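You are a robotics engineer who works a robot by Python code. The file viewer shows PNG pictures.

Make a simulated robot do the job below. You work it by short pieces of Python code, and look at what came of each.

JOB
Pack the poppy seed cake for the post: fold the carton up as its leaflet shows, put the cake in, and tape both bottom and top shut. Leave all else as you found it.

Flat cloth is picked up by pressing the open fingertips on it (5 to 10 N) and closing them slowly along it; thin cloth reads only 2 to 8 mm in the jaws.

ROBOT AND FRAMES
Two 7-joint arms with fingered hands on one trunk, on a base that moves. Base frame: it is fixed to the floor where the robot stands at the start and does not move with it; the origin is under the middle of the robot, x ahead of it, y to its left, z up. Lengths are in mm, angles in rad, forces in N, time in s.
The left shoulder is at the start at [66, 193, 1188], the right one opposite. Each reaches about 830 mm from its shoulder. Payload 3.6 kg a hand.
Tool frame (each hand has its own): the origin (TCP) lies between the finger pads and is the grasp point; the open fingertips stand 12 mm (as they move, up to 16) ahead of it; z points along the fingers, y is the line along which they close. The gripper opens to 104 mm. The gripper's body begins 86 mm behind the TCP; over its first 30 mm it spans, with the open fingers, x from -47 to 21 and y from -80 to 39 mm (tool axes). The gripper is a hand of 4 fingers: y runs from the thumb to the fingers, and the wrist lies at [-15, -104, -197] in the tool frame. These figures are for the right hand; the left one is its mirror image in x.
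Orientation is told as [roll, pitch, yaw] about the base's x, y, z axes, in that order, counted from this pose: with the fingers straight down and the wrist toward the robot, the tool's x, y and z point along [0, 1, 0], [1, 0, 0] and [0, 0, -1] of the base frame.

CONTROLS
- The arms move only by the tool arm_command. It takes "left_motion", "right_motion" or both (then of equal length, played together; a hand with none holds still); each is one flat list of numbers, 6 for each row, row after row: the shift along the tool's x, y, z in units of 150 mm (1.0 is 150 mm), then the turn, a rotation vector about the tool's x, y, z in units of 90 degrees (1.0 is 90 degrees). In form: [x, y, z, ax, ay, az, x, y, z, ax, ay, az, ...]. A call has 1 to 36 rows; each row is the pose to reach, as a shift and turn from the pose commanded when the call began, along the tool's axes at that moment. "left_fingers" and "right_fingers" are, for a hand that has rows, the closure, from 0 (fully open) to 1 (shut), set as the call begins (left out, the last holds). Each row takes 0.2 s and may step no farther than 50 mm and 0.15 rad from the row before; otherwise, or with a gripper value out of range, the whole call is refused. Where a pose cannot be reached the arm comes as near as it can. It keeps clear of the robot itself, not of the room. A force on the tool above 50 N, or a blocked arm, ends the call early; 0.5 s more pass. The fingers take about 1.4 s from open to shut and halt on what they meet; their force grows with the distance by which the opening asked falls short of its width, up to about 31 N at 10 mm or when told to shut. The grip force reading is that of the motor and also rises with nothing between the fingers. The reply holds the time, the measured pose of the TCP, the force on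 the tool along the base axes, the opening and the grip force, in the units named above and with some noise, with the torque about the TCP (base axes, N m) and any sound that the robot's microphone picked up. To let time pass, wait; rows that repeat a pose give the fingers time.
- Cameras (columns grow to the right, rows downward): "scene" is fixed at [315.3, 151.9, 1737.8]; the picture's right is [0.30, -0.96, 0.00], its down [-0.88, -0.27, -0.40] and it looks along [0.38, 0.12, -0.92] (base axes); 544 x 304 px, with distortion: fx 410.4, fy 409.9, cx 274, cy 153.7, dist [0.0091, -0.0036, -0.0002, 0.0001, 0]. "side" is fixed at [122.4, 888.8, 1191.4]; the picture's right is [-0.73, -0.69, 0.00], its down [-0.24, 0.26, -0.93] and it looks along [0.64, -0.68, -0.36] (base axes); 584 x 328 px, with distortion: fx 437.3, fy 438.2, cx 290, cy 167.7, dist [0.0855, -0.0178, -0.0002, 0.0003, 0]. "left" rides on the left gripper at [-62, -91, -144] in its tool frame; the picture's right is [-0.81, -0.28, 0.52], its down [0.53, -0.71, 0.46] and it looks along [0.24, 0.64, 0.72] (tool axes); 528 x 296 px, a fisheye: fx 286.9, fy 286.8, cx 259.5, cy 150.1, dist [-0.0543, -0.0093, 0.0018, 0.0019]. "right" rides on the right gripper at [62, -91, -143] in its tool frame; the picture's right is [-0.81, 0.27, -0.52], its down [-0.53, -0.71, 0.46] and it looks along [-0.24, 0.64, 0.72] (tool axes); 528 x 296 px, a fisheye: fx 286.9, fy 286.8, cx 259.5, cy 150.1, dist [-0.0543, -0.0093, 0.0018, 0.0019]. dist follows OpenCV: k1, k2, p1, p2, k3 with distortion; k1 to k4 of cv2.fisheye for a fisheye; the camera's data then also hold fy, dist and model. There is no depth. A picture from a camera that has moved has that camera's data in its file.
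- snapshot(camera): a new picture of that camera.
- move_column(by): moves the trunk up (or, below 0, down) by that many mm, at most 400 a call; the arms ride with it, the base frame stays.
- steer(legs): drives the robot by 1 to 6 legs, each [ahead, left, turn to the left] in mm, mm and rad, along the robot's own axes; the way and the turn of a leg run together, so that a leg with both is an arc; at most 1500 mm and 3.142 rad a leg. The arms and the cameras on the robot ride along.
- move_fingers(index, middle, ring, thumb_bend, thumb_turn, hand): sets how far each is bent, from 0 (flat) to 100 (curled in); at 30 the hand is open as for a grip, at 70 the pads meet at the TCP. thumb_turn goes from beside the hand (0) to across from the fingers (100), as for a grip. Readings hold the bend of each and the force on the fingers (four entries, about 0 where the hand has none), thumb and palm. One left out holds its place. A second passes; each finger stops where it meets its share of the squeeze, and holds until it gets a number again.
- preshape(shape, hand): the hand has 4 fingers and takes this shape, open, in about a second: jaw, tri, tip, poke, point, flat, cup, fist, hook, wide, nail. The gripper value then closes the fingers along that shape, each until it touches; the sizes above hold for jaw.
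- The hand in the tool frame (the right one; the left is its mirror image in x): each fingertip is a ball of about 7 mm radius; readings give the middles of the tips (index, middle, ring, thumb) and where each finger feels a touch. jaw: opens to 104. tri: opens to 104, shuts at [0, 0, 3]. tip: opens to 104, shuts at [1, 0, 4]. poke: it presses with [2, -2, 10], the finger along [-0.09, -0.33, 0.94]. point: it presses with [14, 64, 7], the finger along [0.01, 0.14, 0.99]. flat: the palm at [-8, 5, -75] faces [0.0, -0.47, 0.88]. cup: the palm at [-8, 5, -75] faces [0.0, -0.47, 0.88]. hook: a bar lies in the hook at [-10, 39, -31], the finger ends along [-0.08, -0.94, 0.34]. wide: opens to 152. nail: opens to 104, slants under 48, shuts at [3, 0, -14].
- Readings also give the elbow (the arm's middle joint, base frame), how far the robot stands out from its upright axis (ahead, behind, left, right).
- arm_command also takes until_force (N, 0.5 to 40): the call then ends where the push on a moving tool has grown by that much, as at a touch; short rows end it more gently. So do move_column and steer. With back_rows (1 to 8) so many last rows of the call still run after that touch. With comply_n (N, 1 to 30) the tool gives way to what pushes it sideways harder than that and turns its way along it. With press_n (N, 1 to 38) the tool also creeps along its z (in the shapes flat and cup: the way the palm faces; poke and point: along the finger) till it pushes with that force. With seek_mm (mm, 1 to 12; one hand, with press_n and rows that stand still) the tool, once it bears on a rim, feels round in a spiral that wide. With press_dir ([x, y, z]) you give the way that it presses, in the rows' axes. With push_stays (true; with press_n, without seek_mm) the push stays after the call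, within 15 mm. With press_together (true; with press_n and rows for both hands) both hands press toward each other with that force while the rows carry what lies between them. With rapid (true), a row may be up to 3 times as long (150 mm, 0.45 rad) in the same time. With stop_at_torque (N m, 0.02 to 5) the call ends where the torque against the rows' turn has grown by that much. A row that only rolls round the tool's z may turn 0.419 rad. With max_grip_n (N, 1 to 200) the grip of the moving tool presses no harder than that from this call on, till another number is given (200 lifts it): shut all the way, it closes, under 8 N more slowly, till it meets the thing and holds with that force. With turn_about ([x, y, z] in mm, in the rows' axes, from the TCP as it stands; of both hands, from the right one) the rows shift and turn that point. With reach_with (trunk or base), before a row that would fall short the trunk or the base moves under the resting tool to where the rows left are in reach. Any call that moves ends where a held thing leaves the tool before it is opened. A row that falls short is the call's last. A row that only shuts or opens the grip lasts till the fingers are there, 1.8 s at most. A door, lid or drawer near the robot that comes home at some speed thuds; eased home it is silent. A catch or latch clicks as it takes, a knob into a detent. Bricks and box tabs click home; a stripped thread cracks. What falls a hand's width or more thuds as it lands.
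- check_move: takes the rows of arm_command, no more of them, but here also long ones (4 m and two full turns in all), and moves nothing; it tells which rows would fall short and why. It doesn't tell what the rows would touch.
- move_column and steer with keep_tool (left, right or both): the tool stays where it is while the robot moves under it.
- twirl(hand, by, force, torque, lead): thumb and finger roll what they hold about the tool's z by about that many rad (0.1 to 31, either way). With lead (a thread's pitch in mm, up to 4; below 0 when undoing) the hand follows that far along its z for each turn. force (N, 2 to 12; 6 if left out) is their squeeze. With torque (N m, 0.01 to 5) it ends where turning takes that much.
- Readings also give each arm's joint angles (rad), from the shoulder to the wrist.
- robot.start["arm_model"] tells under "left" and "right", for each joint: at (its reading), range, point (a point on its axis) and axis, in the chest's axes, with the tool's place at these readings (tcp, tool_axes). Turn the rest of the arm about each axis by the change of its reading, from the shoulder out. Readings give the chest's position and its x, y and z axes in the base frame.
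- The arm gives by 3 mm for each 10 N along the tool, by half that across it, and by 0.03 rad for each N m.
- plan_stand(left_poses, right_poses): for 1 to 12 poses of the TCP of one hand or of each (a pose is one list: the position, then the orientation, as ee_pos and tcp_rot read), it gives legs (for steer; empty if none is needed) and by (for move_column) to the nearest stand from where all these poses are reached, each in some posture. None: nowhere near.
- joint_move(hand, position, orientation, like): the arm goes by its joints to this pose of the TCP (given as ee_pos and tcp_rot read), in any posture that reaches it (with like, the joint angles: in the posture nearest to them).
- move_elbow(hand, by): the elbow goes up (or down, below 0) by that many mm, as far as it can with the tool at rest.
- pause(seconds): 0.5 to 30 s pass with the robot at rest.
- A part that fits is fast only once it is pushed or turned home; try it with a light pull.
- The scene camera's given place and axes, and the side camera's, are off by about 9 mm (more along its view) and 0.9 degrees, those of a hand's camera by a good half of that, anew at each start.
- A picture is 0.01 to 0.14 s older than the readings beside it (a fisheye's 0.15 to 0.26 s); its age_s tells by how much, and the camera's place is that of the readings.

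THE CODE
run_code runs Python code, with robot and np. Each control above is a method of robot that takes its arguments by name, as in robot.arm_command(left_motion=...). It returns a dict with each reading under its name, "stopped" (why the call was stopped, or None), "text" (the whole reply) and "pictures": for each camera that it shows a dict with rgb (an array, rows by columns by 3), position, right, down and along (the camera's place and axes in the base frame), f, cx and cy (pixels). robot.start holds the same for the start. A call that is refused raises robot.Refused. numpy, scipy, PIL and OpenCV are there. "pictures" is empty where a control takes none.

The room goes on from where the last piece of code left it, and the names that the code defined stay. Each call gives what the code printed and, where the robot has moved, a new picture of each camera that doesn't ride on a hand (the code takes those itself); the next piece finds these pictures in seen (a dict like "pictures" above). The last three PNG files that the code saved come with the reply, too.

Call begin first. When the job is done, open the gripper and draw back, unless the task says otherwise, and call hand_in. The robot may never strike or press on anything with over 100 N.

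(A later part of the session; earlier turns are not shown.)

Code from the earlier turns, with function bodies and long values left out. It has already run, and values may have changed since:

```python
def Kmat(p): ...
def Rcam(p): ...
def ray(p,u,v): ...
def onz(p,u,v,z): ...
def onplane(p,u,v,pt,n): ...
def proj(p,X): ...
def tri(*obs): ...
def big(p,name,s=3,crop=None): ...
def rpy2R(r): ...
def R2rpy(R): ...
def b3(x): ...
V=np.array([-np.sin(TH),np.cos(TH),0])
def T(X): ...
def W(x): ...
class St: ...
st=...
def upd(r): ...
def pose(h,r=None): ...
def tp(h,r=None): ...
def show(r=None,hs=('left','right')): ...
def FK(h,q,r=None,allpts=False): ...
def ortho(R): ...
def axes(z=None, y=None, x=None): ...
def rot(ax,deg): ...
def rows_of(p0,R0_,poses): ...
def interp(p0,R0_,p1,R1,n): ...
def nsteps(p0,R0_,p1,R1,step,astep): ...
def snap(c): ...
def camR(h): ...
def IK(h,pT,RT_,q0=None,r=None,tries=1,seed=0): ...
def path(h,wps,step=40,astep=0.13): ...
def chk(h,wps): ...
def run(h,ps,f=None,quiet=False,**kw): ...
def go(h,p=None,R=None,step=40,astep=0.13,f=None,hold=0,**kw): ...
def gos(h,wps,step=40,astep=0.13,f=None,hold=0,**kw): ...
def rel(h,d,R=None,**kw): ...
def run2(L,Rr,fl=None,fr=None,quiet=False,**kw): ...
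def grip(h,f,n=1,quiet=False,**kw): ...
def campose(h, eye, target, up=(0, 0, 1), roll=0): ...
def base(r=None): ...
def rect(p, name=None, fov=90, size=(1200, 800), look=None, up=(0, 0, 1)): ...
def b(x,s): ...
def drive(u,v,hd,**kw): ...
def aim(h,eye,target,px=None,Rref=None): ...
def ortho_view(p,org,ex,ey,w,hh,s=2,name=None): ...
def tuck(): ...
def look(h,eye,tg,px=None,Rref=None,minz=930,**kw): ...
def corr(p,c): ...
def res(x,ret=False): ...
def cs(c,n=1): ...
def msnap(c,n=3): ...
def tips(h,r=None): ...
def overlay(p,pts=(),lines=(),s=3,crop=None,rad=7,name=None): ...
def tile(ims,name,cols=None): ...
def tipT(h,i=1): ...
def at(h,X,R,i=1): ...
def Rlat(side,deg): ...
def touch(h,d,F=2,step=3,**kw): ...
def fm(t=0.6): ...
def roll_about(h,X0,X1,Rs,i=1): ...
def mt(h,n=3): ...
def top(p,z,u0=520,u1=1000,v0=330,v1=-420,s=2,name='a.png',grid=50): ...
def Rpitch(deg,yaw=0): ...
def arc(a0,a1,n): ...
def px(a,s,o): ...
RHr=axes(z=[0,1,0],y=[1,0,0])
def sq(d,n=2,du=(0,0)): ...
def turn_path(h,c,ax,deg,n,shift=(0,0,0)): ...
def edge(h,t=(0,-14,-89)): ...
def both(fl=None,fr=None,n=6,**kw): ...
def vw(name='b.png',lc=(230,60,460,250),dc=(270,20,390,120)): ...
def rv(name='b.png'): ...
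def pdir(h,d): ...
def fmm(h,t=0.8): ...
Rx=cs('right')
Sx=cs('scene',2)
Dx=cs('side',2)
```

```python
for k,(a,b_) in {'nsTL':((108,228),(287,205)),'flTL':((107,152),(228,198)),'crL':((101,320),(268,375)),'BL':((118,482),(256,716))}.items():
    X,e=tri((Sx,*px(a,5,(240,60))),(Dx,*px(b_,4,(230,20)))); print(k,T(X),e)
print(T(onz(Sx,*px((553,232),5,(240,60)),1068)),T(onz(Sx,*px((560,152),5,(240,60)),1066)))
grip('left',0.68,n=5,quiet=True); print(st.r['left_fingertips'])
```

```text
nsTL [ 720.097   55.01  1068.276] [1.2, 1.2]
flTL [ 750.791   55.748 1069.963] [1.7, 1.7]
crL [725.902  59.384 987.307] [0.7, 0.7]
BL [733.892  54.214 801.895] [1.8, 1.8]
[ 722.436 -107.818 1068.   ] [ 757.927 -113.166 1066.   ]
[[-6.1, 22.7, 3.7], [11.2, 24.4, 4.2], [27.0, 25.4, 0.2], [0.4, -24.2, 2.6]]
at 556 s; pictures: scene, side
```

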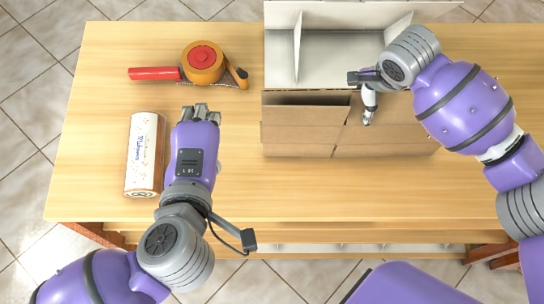

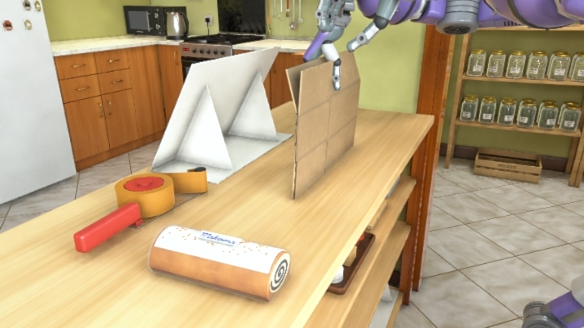

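```python
Rq=Rpitch(15)
gos('left',[at('left',[734,-15,1110],Rq)],quiet=True)
r=go('left',*at('left',[734,-15,1050],Rq),step=5,until_force=3)
p,R=tp('left'); r=go('left',[720,p[1],p[2]],R,step=2.5,f=1.0,hold=4,max_grip_n=15); print(r['left_fingertips'])
Dx=cs('side',2); overlay(Dx,s=4,crop=(230,20,460,230),name='b.png')
```

```text
left T [ 710.2  -25.2 1047.7] x [-0.  1. -0.] y [0.97 0.01 0.26] z [ 0.26 -0.   -0.97] F [-0.2  0.7 -0.3] M [0.   0.01 0.  ] gap 31.4 gf 0.1 ff [0.0, 0.2, 0.1, 0.1, 0.0, 0.0] q [ 1.71  0.69 -1.11  2.01  0.6  -1.54  1.12]
  > right_touch: [[6.2, 4.3, 4.6], [-10.3, 3.3, 4.1], [-27.5, 0.6, -0.8], [-0.1, -9.2, 2.4]]
left T [ 719.6  -27.1 1046.7] x [-0.  1. -0.] y [0.97 0.   0.26] z [ 0.26 -0.   -0.97] F [-1.7  0.4 -0.8] M [ 0.03  0.04 -0.09] gap 5.2 gf 15.3 ff [4.3, 5.4, 3.0, 0.1, 12.7, 0.0] q [ 1.72  0.67 -1.1   1.97  0.6  -1.52  1.1 ]
  > left_touch: [[-6.6, 5.1, 1.6], [10.6, 5.3, 1.3], [26.9, 5.9, -1.0], [0.5, 0.8, 2.4]]
  > right_touch: [[5.2, 4.1, 4.5], [-10.1, 2.4, 4.5], [-27.8, 1.6, -0.2], [0.3, -8.8, 3.1]]
[[-6.3, 10.0, 1.5], [11.0, 10.1, 3.4], [27.2, 11.5, -0.9], [0.3, -3.9, 2.6]]
at 563 s; pictures: scene, side, b.png
```

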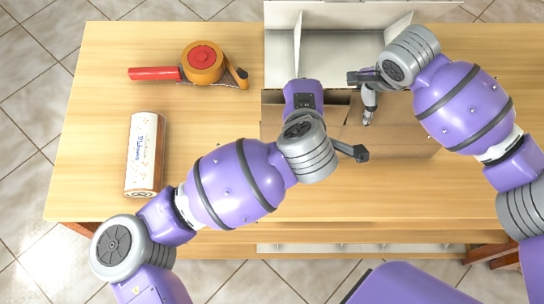

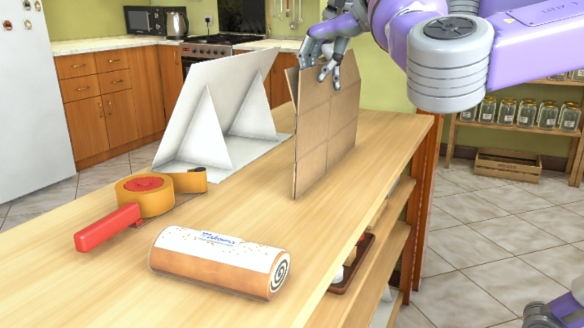

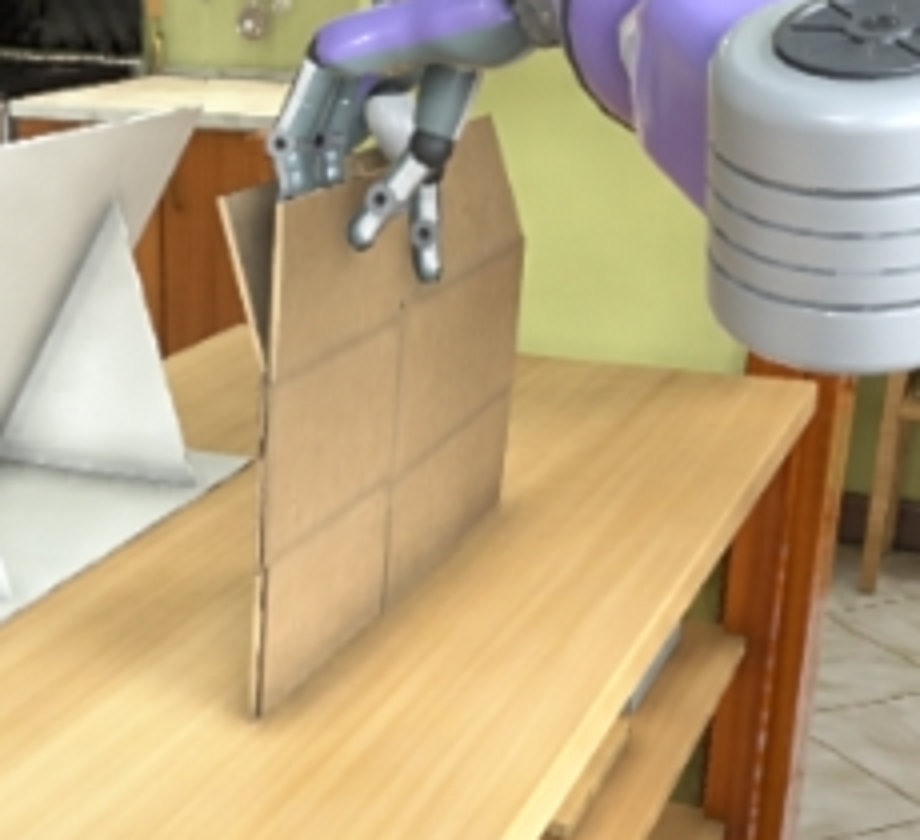

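```python
rel('left',[3,0,0],quiet=True)
grip('right',0.35,n=6,quiet=True)
p,R=tp('right')
w=[(p-R[:,2]*100,None),([750,-300,1130],Rpitch(10,30)),([738,-400,1100],RHr),([738,-400,940],RHr)]
print(chk('right',w)); gos('right',w,step=30); print(st.r['stands out'],T(st.r['right_elbow']))
Rx=cs('right'); overlay(Rx,s=2.5,lines=[([738,-357,800],[738,-357,990])],name='b.png')
```

```text
['every row is in reach']
right T [ 736.1 -398.7  940.2] x [ 0.   -0.01  1.  ] y [ 1. -0. -0.] z [0.   1.   0.01] F [-0.1 -0.5 -0.2] M [-0.    0.02  0.01] gap 66.7 gf 0.1 ff [0.0, 0.1, 0.1, 0.0, 0.0, 0.0] q [ 1.1   0.64 -0.33  0.76  2.37 -1.2  -0.2 ]
  > left_touch: [[-5.6, 6.0, 1.6], [10.4, 3.7, 2.7], [26.9, 2.7, -2.5], [0.8, 1.2, 4.1]]
[680.0, 260.0, 439.0, 518.0] [ 369.319 -503.478  999.8  ]
at 573 s; pictures: scene, side, b.png
```

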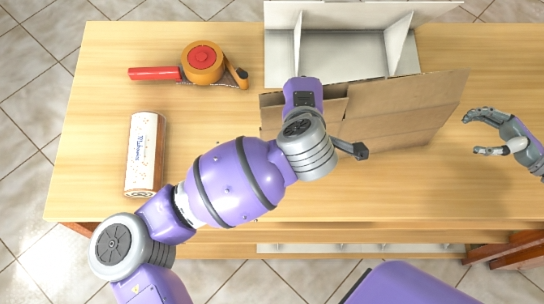

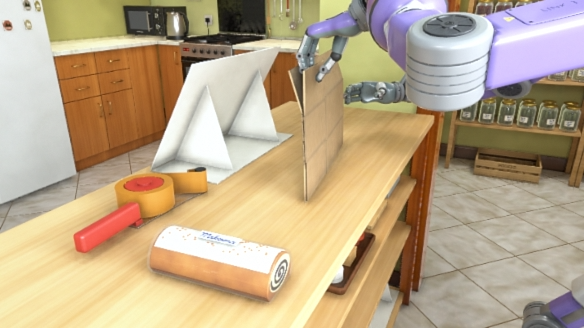

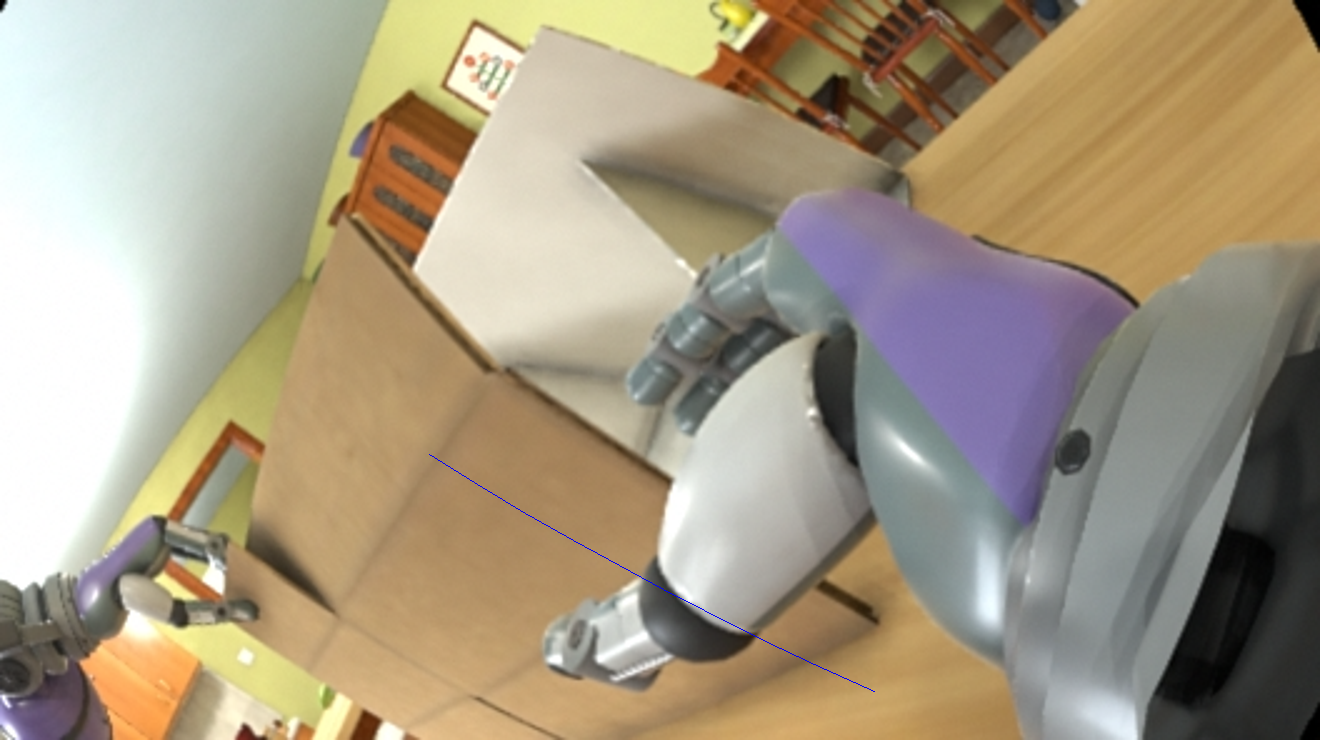

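```python
Sx=cs('scene')
X,e=tri((Rx,*px((503,372),2.5,(0,0))),(Sx,459,100)); print(T(X),e)
E=T(onplane(Rx,*px((672,480),2.5,(0,0)),W([0,-352,0]),V)); print(E)
grip('right',0.1,n=4,quiet=True)
go('right',[E[0],-398,940],RHr,quiet=True)
r=go('right',[E[0],-328,940],RHr,step=6,until_force=3)
grip('right',1,n=7,max_grip_n=8)
go('right',[738,-332,940],RHr,step=4)
Sx=cs('scene'); overlay(Sx,s=4,crop=(130,30,544,230),name='b.png')
```

```text
[ 784.702 -353.1    984.221] [3.4, 3.4]
[ 781.175 -352.     910.762]
right T [ 782.  -329.9  941.7] x [ 0. -0.  1.] y [ 1.  0. -0.] z [-0.  1.  0.] F [-0.4 -0.3  0.4] M [ 0.02  0.02 -0.02] gap 94.3 gf 0.0 ff [0.0, 0.1, 0.0, 0.1, 0.0, 0.1] q [ 1.22  0.47 -0.33  0.65  2.23 -1.13 -0.2 ]
  > left_touch: [[-6.2, 6.5, 2.2], [11.2, 4.2, 2.2], [27.3, 2.2, -1.5], [0.8, 1.4, 4.3]]
right T [ 781.7 -329.8  941.6] x [-0. -0.  1.] y [1. 0. 0.] z [-0.  1.  0.] F [-0.4  1.9 -0.9] M [-0.02 -0.08  0.01] gap 2.9 gf 7.6 ff [4.5, 1.3, 2.6, 0.0, 8.7, 0.0] q [ 1.22  0.47 -0.33  0.65  2.23 -1.13 -0.2 ]
  > left_touch: [[-5.3, 6.5, 0.4], [11.0, 3.7, 1.6], [26.7, 1.9, -1.1], [1.0, 1.8, 3.5]]
  > right_touch: [[6.4, 1.2, 3.5], [-11.1, 0.0, 1.9], [-27.8, -0.4, 0.1], [-0.6, -8.6, 4.2]]
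right T [ 738.5 -331.1  939.8] x [-0. -0.  1.] y [1. 0. 0.] z [-0.  1.  0.] F [ 1.3 -0.7  3.3] M [-0.03 -0.1   0.01] gap 2.4 gf 8.2 ff [4.7, 1.9, 3.2, 0.0, 8.3, 0.1] q [ 0.99  0.57 -0.27  1.01  2.25 -1.02 -0.1 ]
  > left_touch: [[-5.5, 4.0, -0.8], [11.7, 4.0, 2.0], [27.9, 4.1, -0.5], [1.3, -0.4, 4.1]]
  > right_touch: [[6.7, -0.3, 4.8], [-11.4, -0.2, 3.4], [-28.3, 0.3, 0.4], [-0.3, -8.2, 3.0]]
at 586 s; pictures: scene, side, b.png
```

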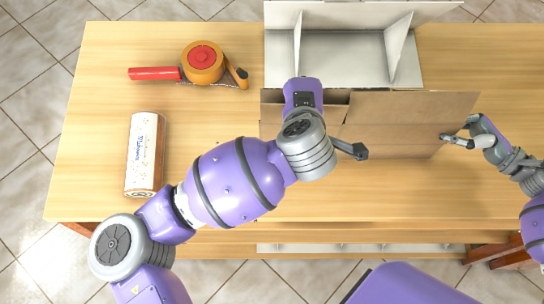

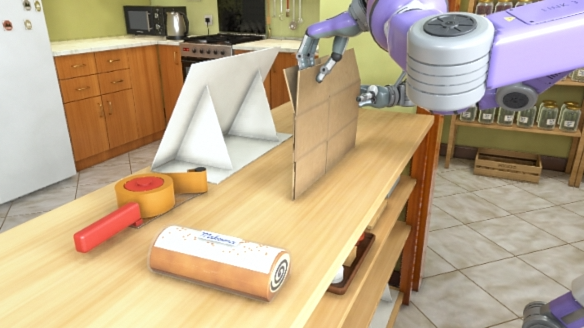

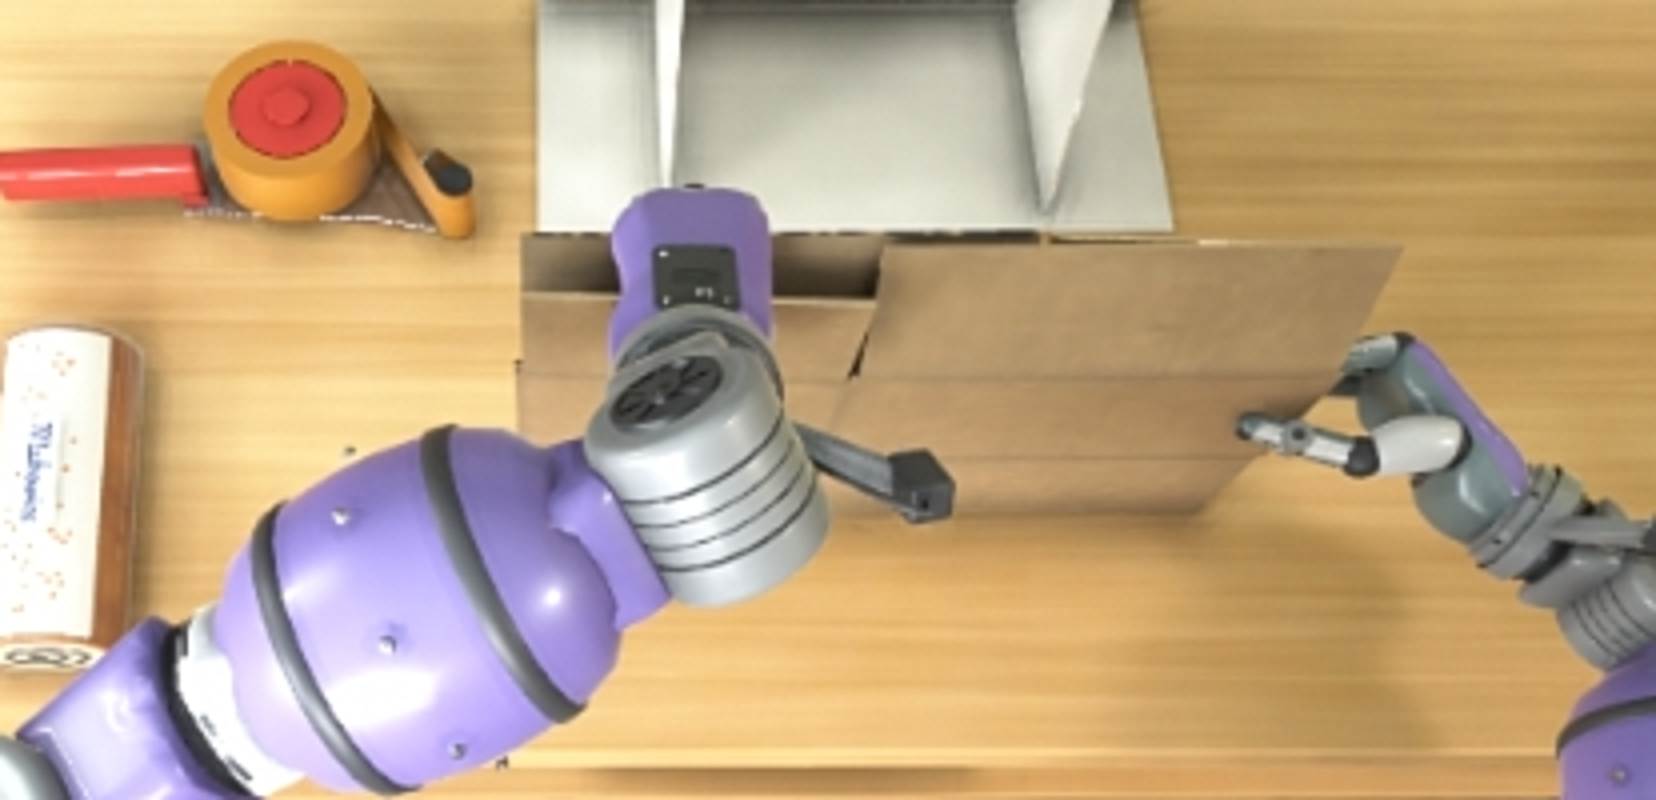

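```python
p,R=tp('left'); go('left',p+[-8,0,0],R,step=2.5,f=0.7,hold=3,quiet=True)
rel('left',[0,0,50],quiet=True)
grip('left',1,n=5,max_grip_n=6,quiet=True)
go('left',[738,-68,1092],Rpitch(0),quiet=True); robot.pause(seconds=0.5); print(mt('left',1))
Lx=cs('left',2); Dx=cs('side',2)
tile([top(Lx,1068,u0=670,u1=790,v0=20,v1=-200,s=4,name=None,grid=20),overlay(Dx,s=5,crop=(250,20,400,210))],'b.png',2)
```

```text
[[ 739.582  -73.596 1088.376]
 [ 740.592  -57.398 1088.661]
 [ 742.788  -40.319 1092.555]
 [ 732.48   -67.599 1089.878]]
at 595 s; pictures: scene, side, b.png
```

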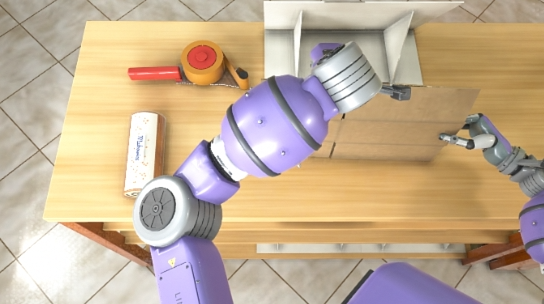

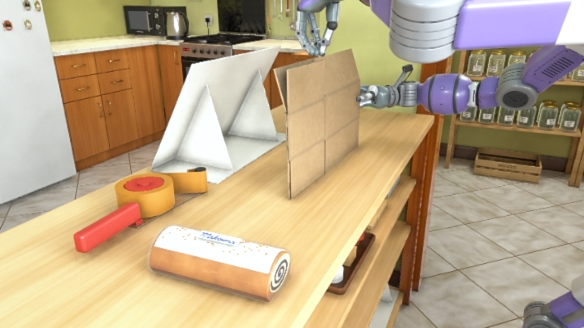

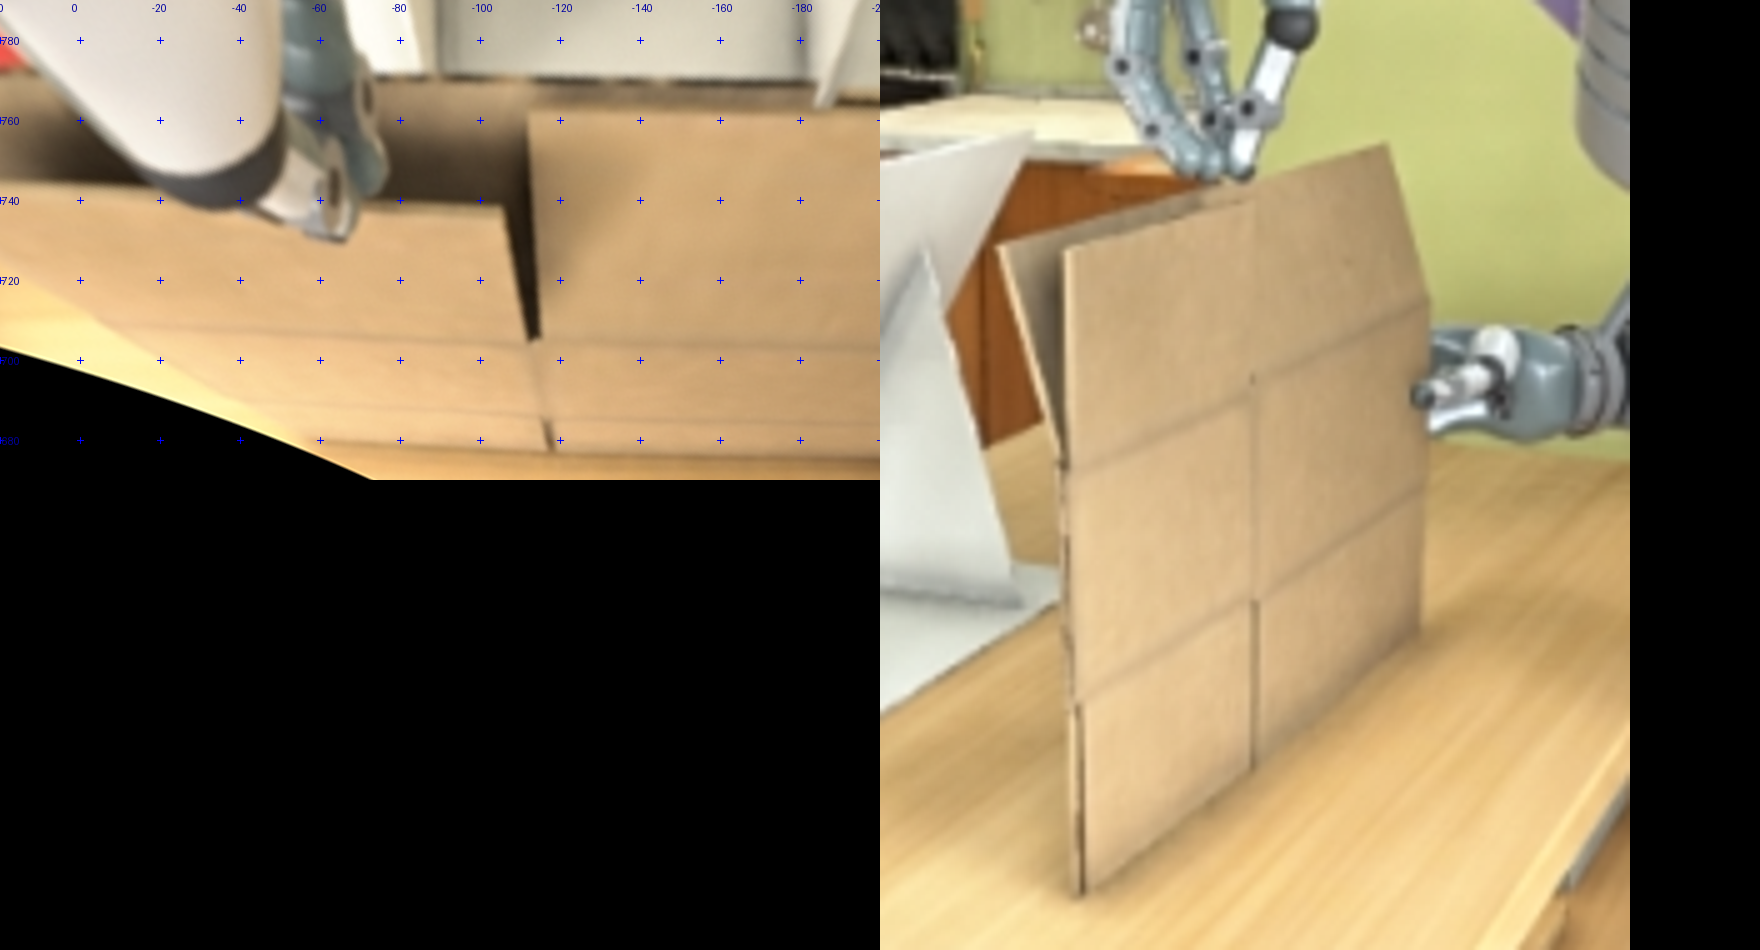

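```python
go('left',[756,-70,1085],Rpitch(3),quiet=True)
for u_,z_ in ((754,1065),(749,1050),(745,1035),(741,1020)):
    r=go('left',[u_,-70,z_],Rpitch(3),step=4,quiet=True,until_force=10); f=fmm('left'); print(z_,tp('left')[0].round(0),f,T(st.r['right_force']).round(1),r['stopped'])
    if r['stopped']: break
Lx,Dx=vw(lc=(230,60,500,296),dc=(260,20,390,210)) if 0 else (None,None)
def vw2(name='b.png',h='left'):
    Lx=cs(h); Dx=cs('side'); tile([overlay(Lx,s=2),overlay(Dx,s=4,crop=(230,20,440,230))],name,2); return Lx,Dx
vw2()
```

```text
1065 [ 754.  -69. 1068.] (array([1. , 1.4, 7.3]), array([ 0.08, -0.09, -0.02]), [0.0, 7.5, 0.0, 0.1, 0.0, 0.0]) [-0.4  0.8  4. ] None
1050 [ 749.  -70. 1048.] (array([ 0.9, -1.5,  4.5]), array([0.01, 0.01, 0.03]), [0.0, 2.4, 0.1, 0.0, 2.7, 0.0]) [0.1 0.3 2.1] None
1035 [ 745.  -71. 1037.] (array([ 0.6, -0.3,  4.2]), array([ 0.06, -0.02,  0.03]), [0.0, 2.9, 0.0, 0.0, 3.0, 0.0]) [-0.4  0.7  2.3] None
1020 [ 740.  -69. 1020.] (array([-0.2,  0.2,  6. ]), array([ 0.06, -0.02,  0.03]), [0.1, 3.8, 0.0, 0.0, 3.3, 0.0]) [0.6 0.7 1.9] None
at 607 s; pictures: scene, side
```

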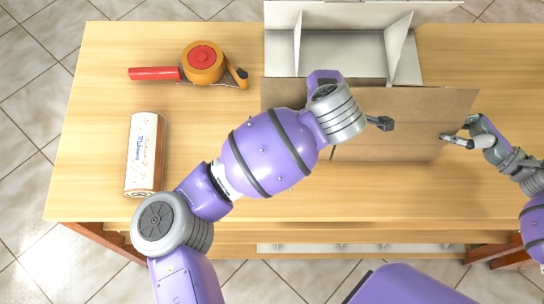

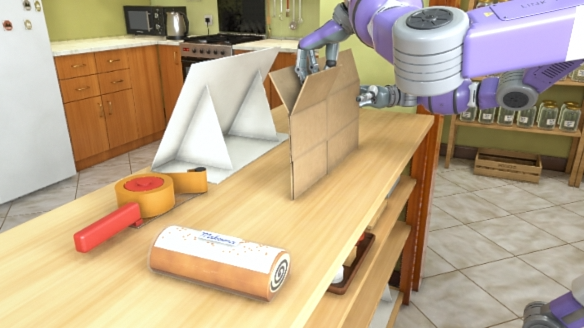

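```python
def vw2(name='b.png',h='left'):
    Lx=cs(h); Dx=cs('side'); tile([overlay(Lx,s=1.8),overlay(Dx,s=4,crop=(230,20,440,230))],name,2); return Lx,Dx
grip('right',0.65,n=4,quiet=True)
for u_,z_ in ((739,1005),(738,992),(738,980)):
    r=go('left',[u_,-70,z_],Rpitch(3),step=4,quiet=True,until_force=12); f=fmm('left'); print(z_,tp('left')[0].round(0),f,T(st.r['right_force']).round(1),r['stopped'])
    if r['stopped']: break
show(); vw2()
```

```text
1005 [ 738.  -71. 1005.] (array([ 0. , -0.2,  4.4]), array([0.07, 0.05, 0.06]), [0.0, 2.6, 0.0, 0.0, 3.0, 0.0]) [ 0.3  0.7 -0.4] None
992 [738. -70. 995.] (array([0.3, 0.3, 6.5]), array([0.05, 0.06, 0.02]), [0.0, 4.1, 0.0, 0.1, 4.2, 0.0]) [-1.4  0.2  1. ] None
980 [740. -71. 982.] (array([1.6, 0.8, 8.7]), array([0.07, 0.15, 0.08]), [0.0, 5.2, 0.0, 0.0, 6.6, 0.0]) [-3.5  0.7  0.4] None
left T [740.1 -70.5 981.9] x [-0.01  1.    0.01] y [1.   0.01 0.05] z [ 0.05  0.01 -1.  ] F [1.6 0.8 8.7] M [0.07 0.15 0.08] gap 0.0 gf 6.2 ff [0.0, 5.2, 0.0, 0.0, 6.6, 0.0] q [ 1.7   0.48 -1.17  1.66  0.68 -1.49  1.04]
right T [ 737.1 -332.3  939.5] x [ 0. -0.  1.] y [ 1.  0. -0.] z [-0.  1.  0.] F [-3.5  0.7  0.4] M [-0.    0.03 -0.06] gap 37.6 gf 0.2 ff [0.0, 0.0, 0.0, 0.0, 2.3, 0.1] q [ 0.99  0.56 -0.27  1.01  2.25 -1.03 -0.1 ]
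  > left_touch: [-, [11.0, 39.1, -25.5], -, [0.9, -37.4, -45.5]]
  > right_touch: [-, -, -, [-1.1, -19.9, 3.8]]
at 616 s; pictures: scene, side, b.png
```

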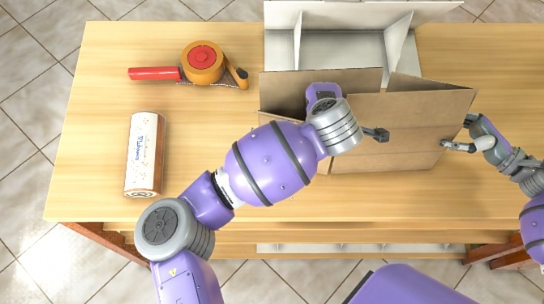

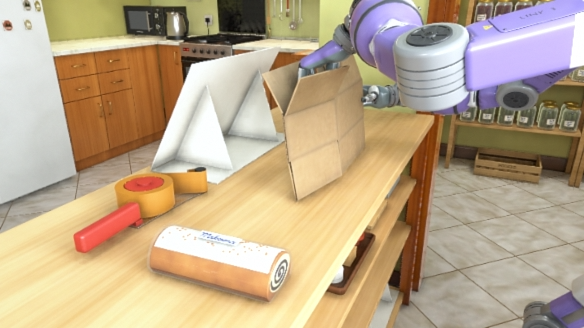

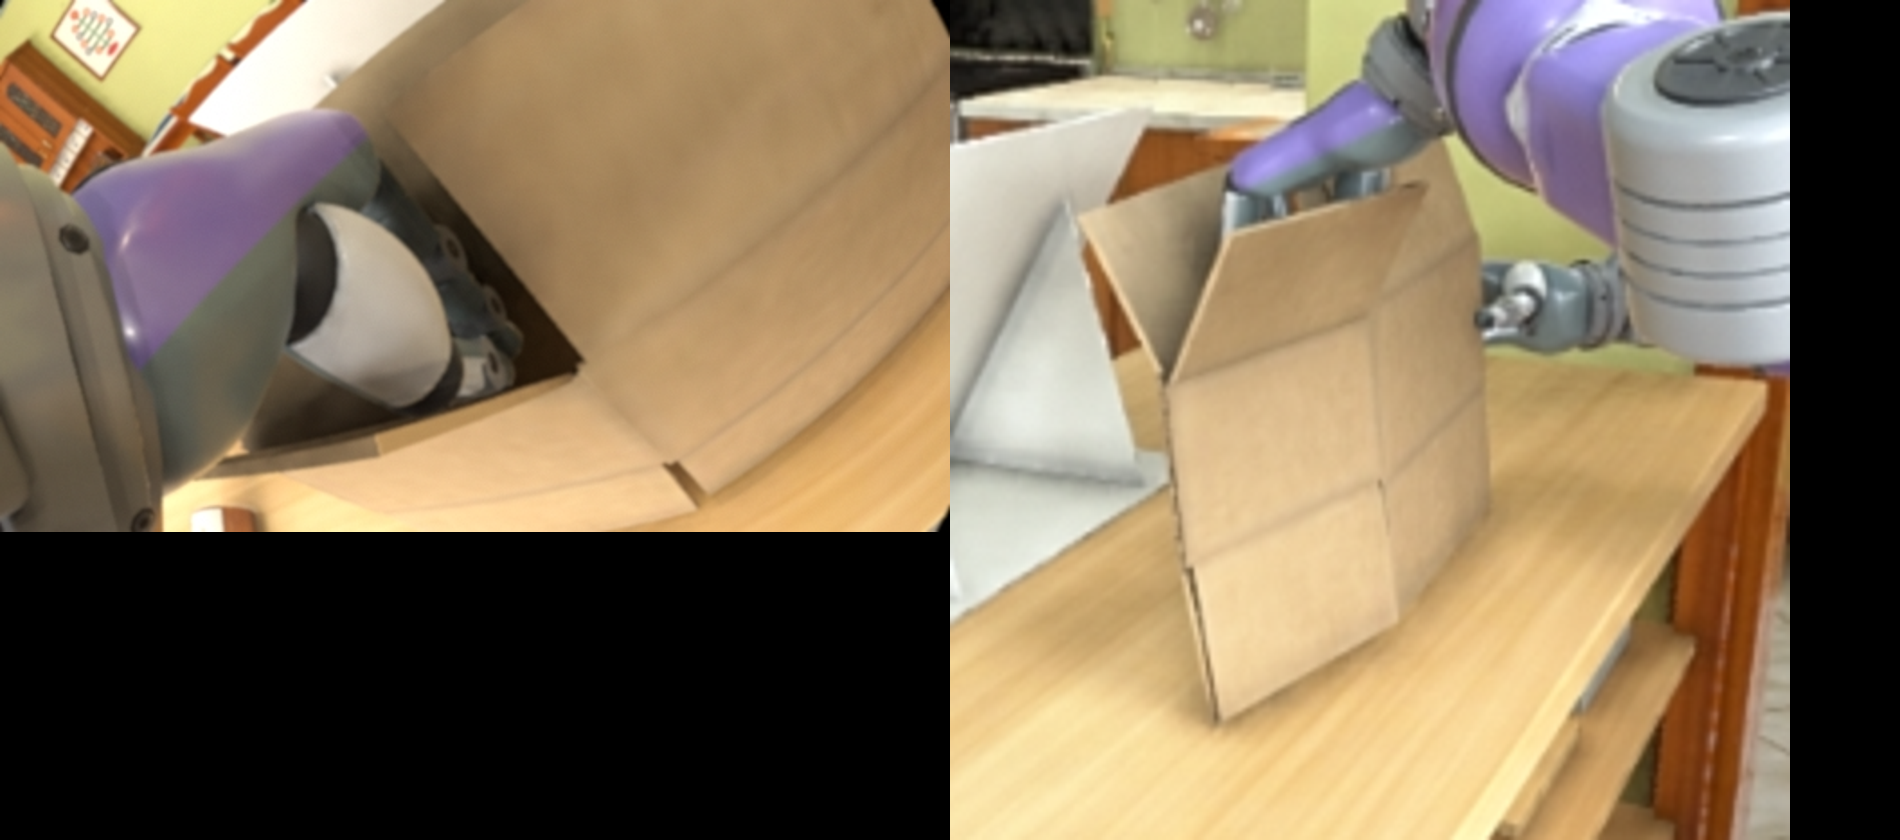

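```python
grip('right',0.0,n=4,quiet=True)
rel('right',[-15,0,0],quiet=True)
rel('left',[-18,0,0],step=4,quiet=True); print(fmm('left'))
for f_,du in ((0.75,-4),(0.55,-8)):
    p,R=tp('left'); r=go('left',p+[du,0,0],R,step=2,f=f_,hold=3,max_grip_n=200,quiet=True); print(f_,fmm('left'),st.r['left_fingertips'],r['stopped'])
show(); vw2()
```

```text
(array([-0.5, -0.5,  0.4]), array([0.03, 0.02, 0.02]), [0.1, 0.8, 0.1, 0.1, 1.0, 0.0])
0.75 (array([-0.4, -0.9,  0.8]), array([ 0.04, -0.01,  0.04]), [0.0, 1.0, 0.0, 0.0, 2.6, 0.1]) [[-5.8, 13.3, 4.3], [11.3, 16.0, 3.0], [28.6, 11.6, 0.0], [-1.1, -13.1, 2.1]] None
0.55 (array([-0.7,  1.8,  4. ]), array([-0.14, -0.07,  0.08]), [0.0, 2.5, 0.0, 0.0, 5.0, 1.0]) [[-6.5, 26.4, 3.0], [10.9, 27.0, 4.5], [26.6, 25.7, 0.0], [-1.6, -23.9, 2.2]] None
left T [709.4 -71.5 978.4] x [-0.01  1.   -0.  ] y [1.   0.01 0.05] z [ 0.05 -0.   -1.  ] F [-0.7  1.8  4. ] M [-0.14 -0.07  0.08] gap 39.5 gf 2.8 ff [0.0, 2.5, 0.0, 0.0, 5.0, 1.0] q [ 1.66  0.52 -1.17  1.81  0.66 -1.55  1.11]
right T [ 722.  -331.8  940.8] x [ 0. -0.  1.] y [ 1.  0. -0.] z [-0.  1.  0.] F [0.7 0.5 0.9] M [0.06 0.03 0.05] gap 96.9 gf 0.0 ff [0.1, 0.0, 0.0, 0.0, 0.0, 0.0] q [ 0.92  0.59 -0.26  1.1   2.25 -1.   -0.08]
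  > left_touch: [-, [12.1, 58.4, -31.0], -, [-12.4, -28.5, -65.6]]
at 632 s; pictures: scene, side, b.png
```

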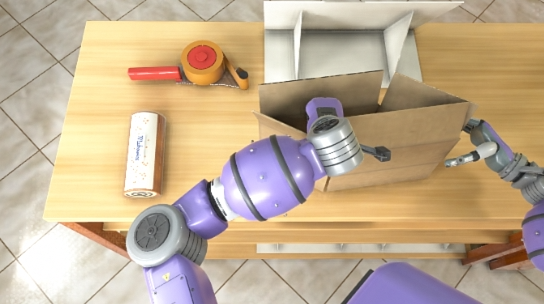

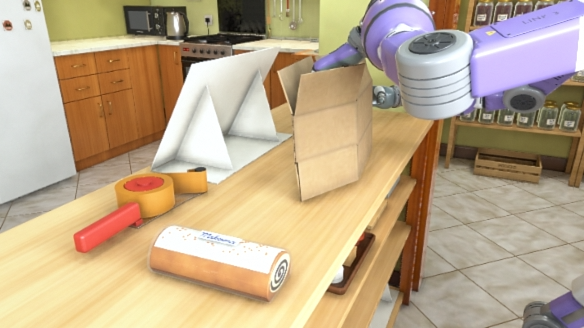

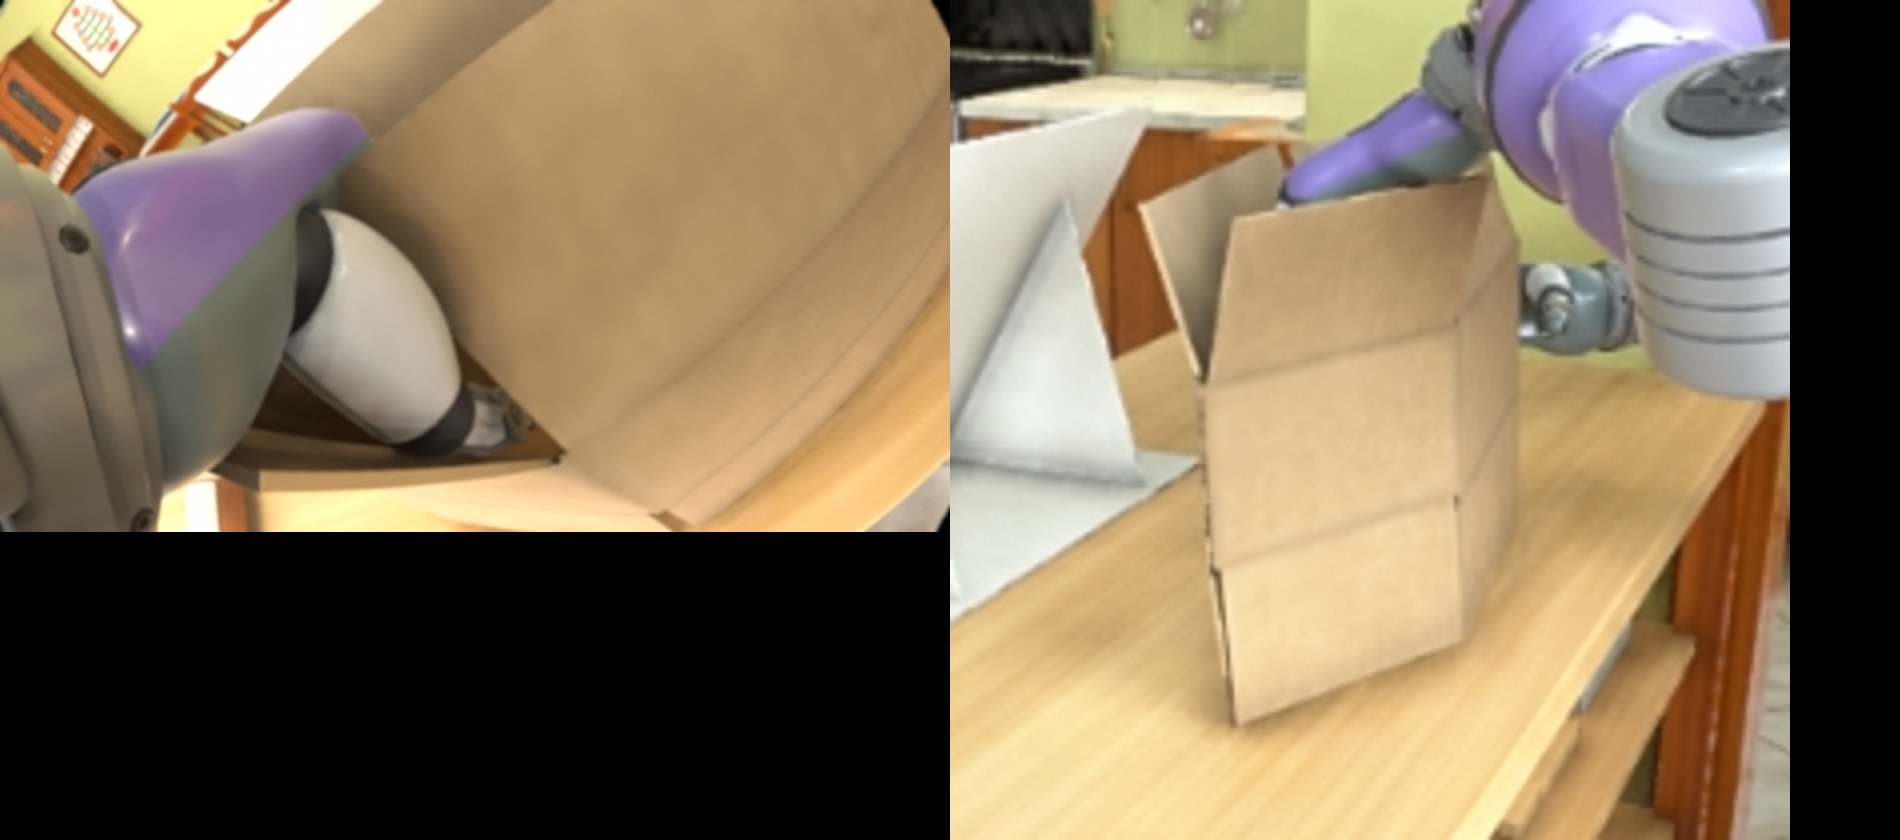

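```python
rel('right',[0,-70,0],quiet=True)
for f_,du in ((0.35,10),(0.15,10),(0.0,8)):
    p,R=tp('left'); r=go('left',p+[du,1,0],R,step=2,f=f_,hold=2,quiet=True); print(f_,fmm('left'),st.r['left_fingertips'],r['stopped'])
show(); vw2()
```

```text
0.35 (array([-1.1, -2.4,  4.4]), array([-0.01, -0.04,  0.02]), [0.0, 2.0, 0.0, 0.0, 6.5, 0.3]) [[-5.9, 30.2, 4.3], [10.5, 26.1, 2.5], [27.3, 23.9, -0.1], [-0.9, -28.5, 2.3]] None
0.15 (array([-1. , -2.5,  9.7]), array([-0.38,  0.03, -0.02]), [0.0, 2.3, 5.4, 0.0, 19.2, 0.6]) [[-5.6, 49.3, 4.1], [11.0, 48.3, 3.8], [25.7, 45.8, 0.5], [-6.4, -37.4, 5.7]] None
0.0 (array([-4.5,  0. , 14. ]), array([-1.39, -0.17, -0.4 ]), [0.0, 4.1, 17.0, 0.1, 60.4, 0.0]) [[-6.7, 58.4, 2.4], [13.4, 67.0, 2.1], [29.3, 64.9, -1.0], [-0.2, -50.4, 3.9]] None
left T [735.2 -69.8 985.4] x [ 0.01  1.   -0.05] y [ 1.   -0.01  0.06] z [ 0.06 -0.05 -1.  ] F [-4.5  0.  14. ] M [-1.39 -0.17 -0.4 ] gap 97.3 gf 0.0 ff [0.0, 4.1, 17.0, 0.1, 60.4, 0.0] q [ 1.7   0.52 -1.15  1.71  0.71 -1.45  1.06]
right T [ 723.8 -402.3  940. ] x [ 0. -0.  1.] y [ 1.  0. -0.] z [-0.  1.  0.] F [-0.2  0.5  1. ] M [ 0.01 -0.03 -0.02] gap 96.9 gf 0.1 ff [0.0, 0.0, 0.1, 0.0, 0.0, 0.0] q [ 1.03  0.63 -0.21  0.84  2.28 -1.21 -0.15]
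  > left_touch: [-, [17.4, 71.5, 9.0], [33.4, 68.1, 3.8], [-9.8, -33.0, -55.5]]
at 647 s; pictures: scene, side, b.png
```

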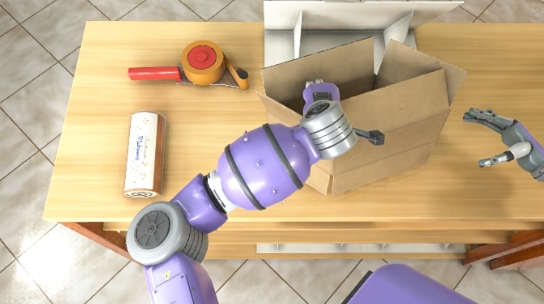

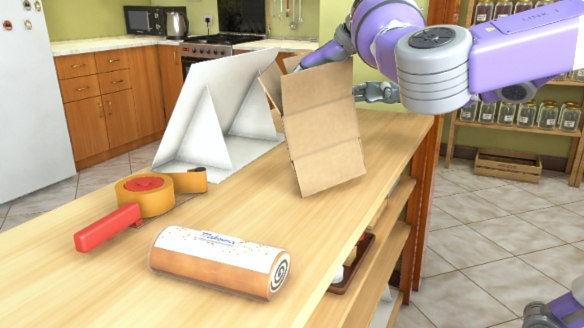

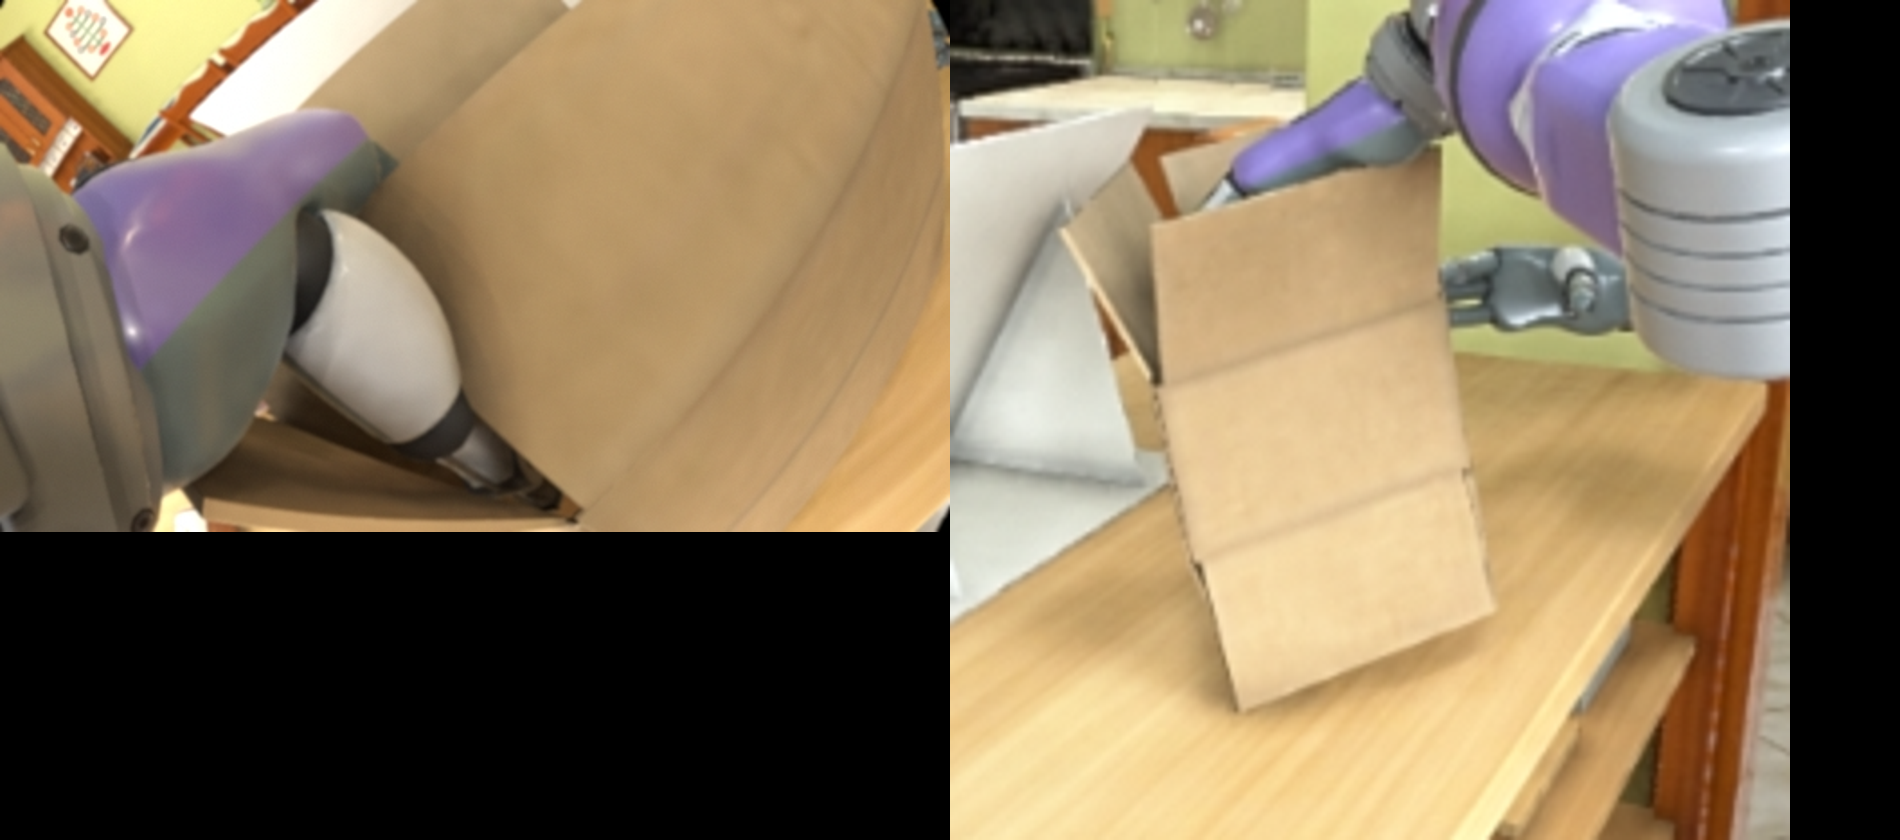

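```python
p,R=tp('left'); r=go('left',p+[-20,3,3],R,step=3,f=0.5,hold=3); print(fmm('left'),st.r['left_fingertips'])
show(); vw2()
```

```text
left T [715.9 -63.9 979.9] x [-0.01  1.    0.01] y [1.   0.01 0.05] z [ 0.05  0.01 -1.  ] F [-0.2 -0.3  2.5] M [ 0.   -0.06  0.02] gap 48.8 gf 0.1 ff [0.0, 0.1, 0.0, 0.0, 2.9, 0.0] q [ 1.69  0.53 -1.18  1.78  0.68 -1.54  1.09]
  > left_touch: [-, -, -, [-9.9, -23.9, -65.3]]
(array([-1.5, -0.5,  1.1]), array([ 0.01, -0.07, -0.01]), [0.1, 0.0, 0.1, 0.0, 3.1, 0.1]) [[-5.7, 34.0, 4.5], [10.5, 33.0, 4.6], [27.4, 33.8, 0.2], [0.0, -31.7, 3.3]]
left T [716.2 -63.9 979.6] x [-0.01  1.    0.  ] y [1.   0.01 0.05] z [ 0.05  0.01 -1.  ] F [-1.5 -0.5  1.1] M [ 0.01 -0.07 -0.01] gap 49.2 gf 0.2 ff [0.1, 0.0, 0.1, 0.0, 3.1, 0.1] q [ 1.69  0.53 -1.18  1.78  0.68 -1.54  1.09]
right T [ 724.3 -401.3  939.4] x [ 0. -0.  1.] y [ 1.  0. -0.] z [-0.  1.  0.] F [-0.1  0.3 -0.1] M [ 0.03 -0.03  0.01] gap 96.9 gf 0.1 ff [0.2, 0.1, 0.0, 0.0, 0.0, 0.1] q [ 1.03  0.64 -0.21  0.84  2.28 -1.21 -0.15]
  > left_touch: [-, -, -, [-9.6, -23.2, -66.6]]
at 654 s; pictures: scene, side, b.png
```

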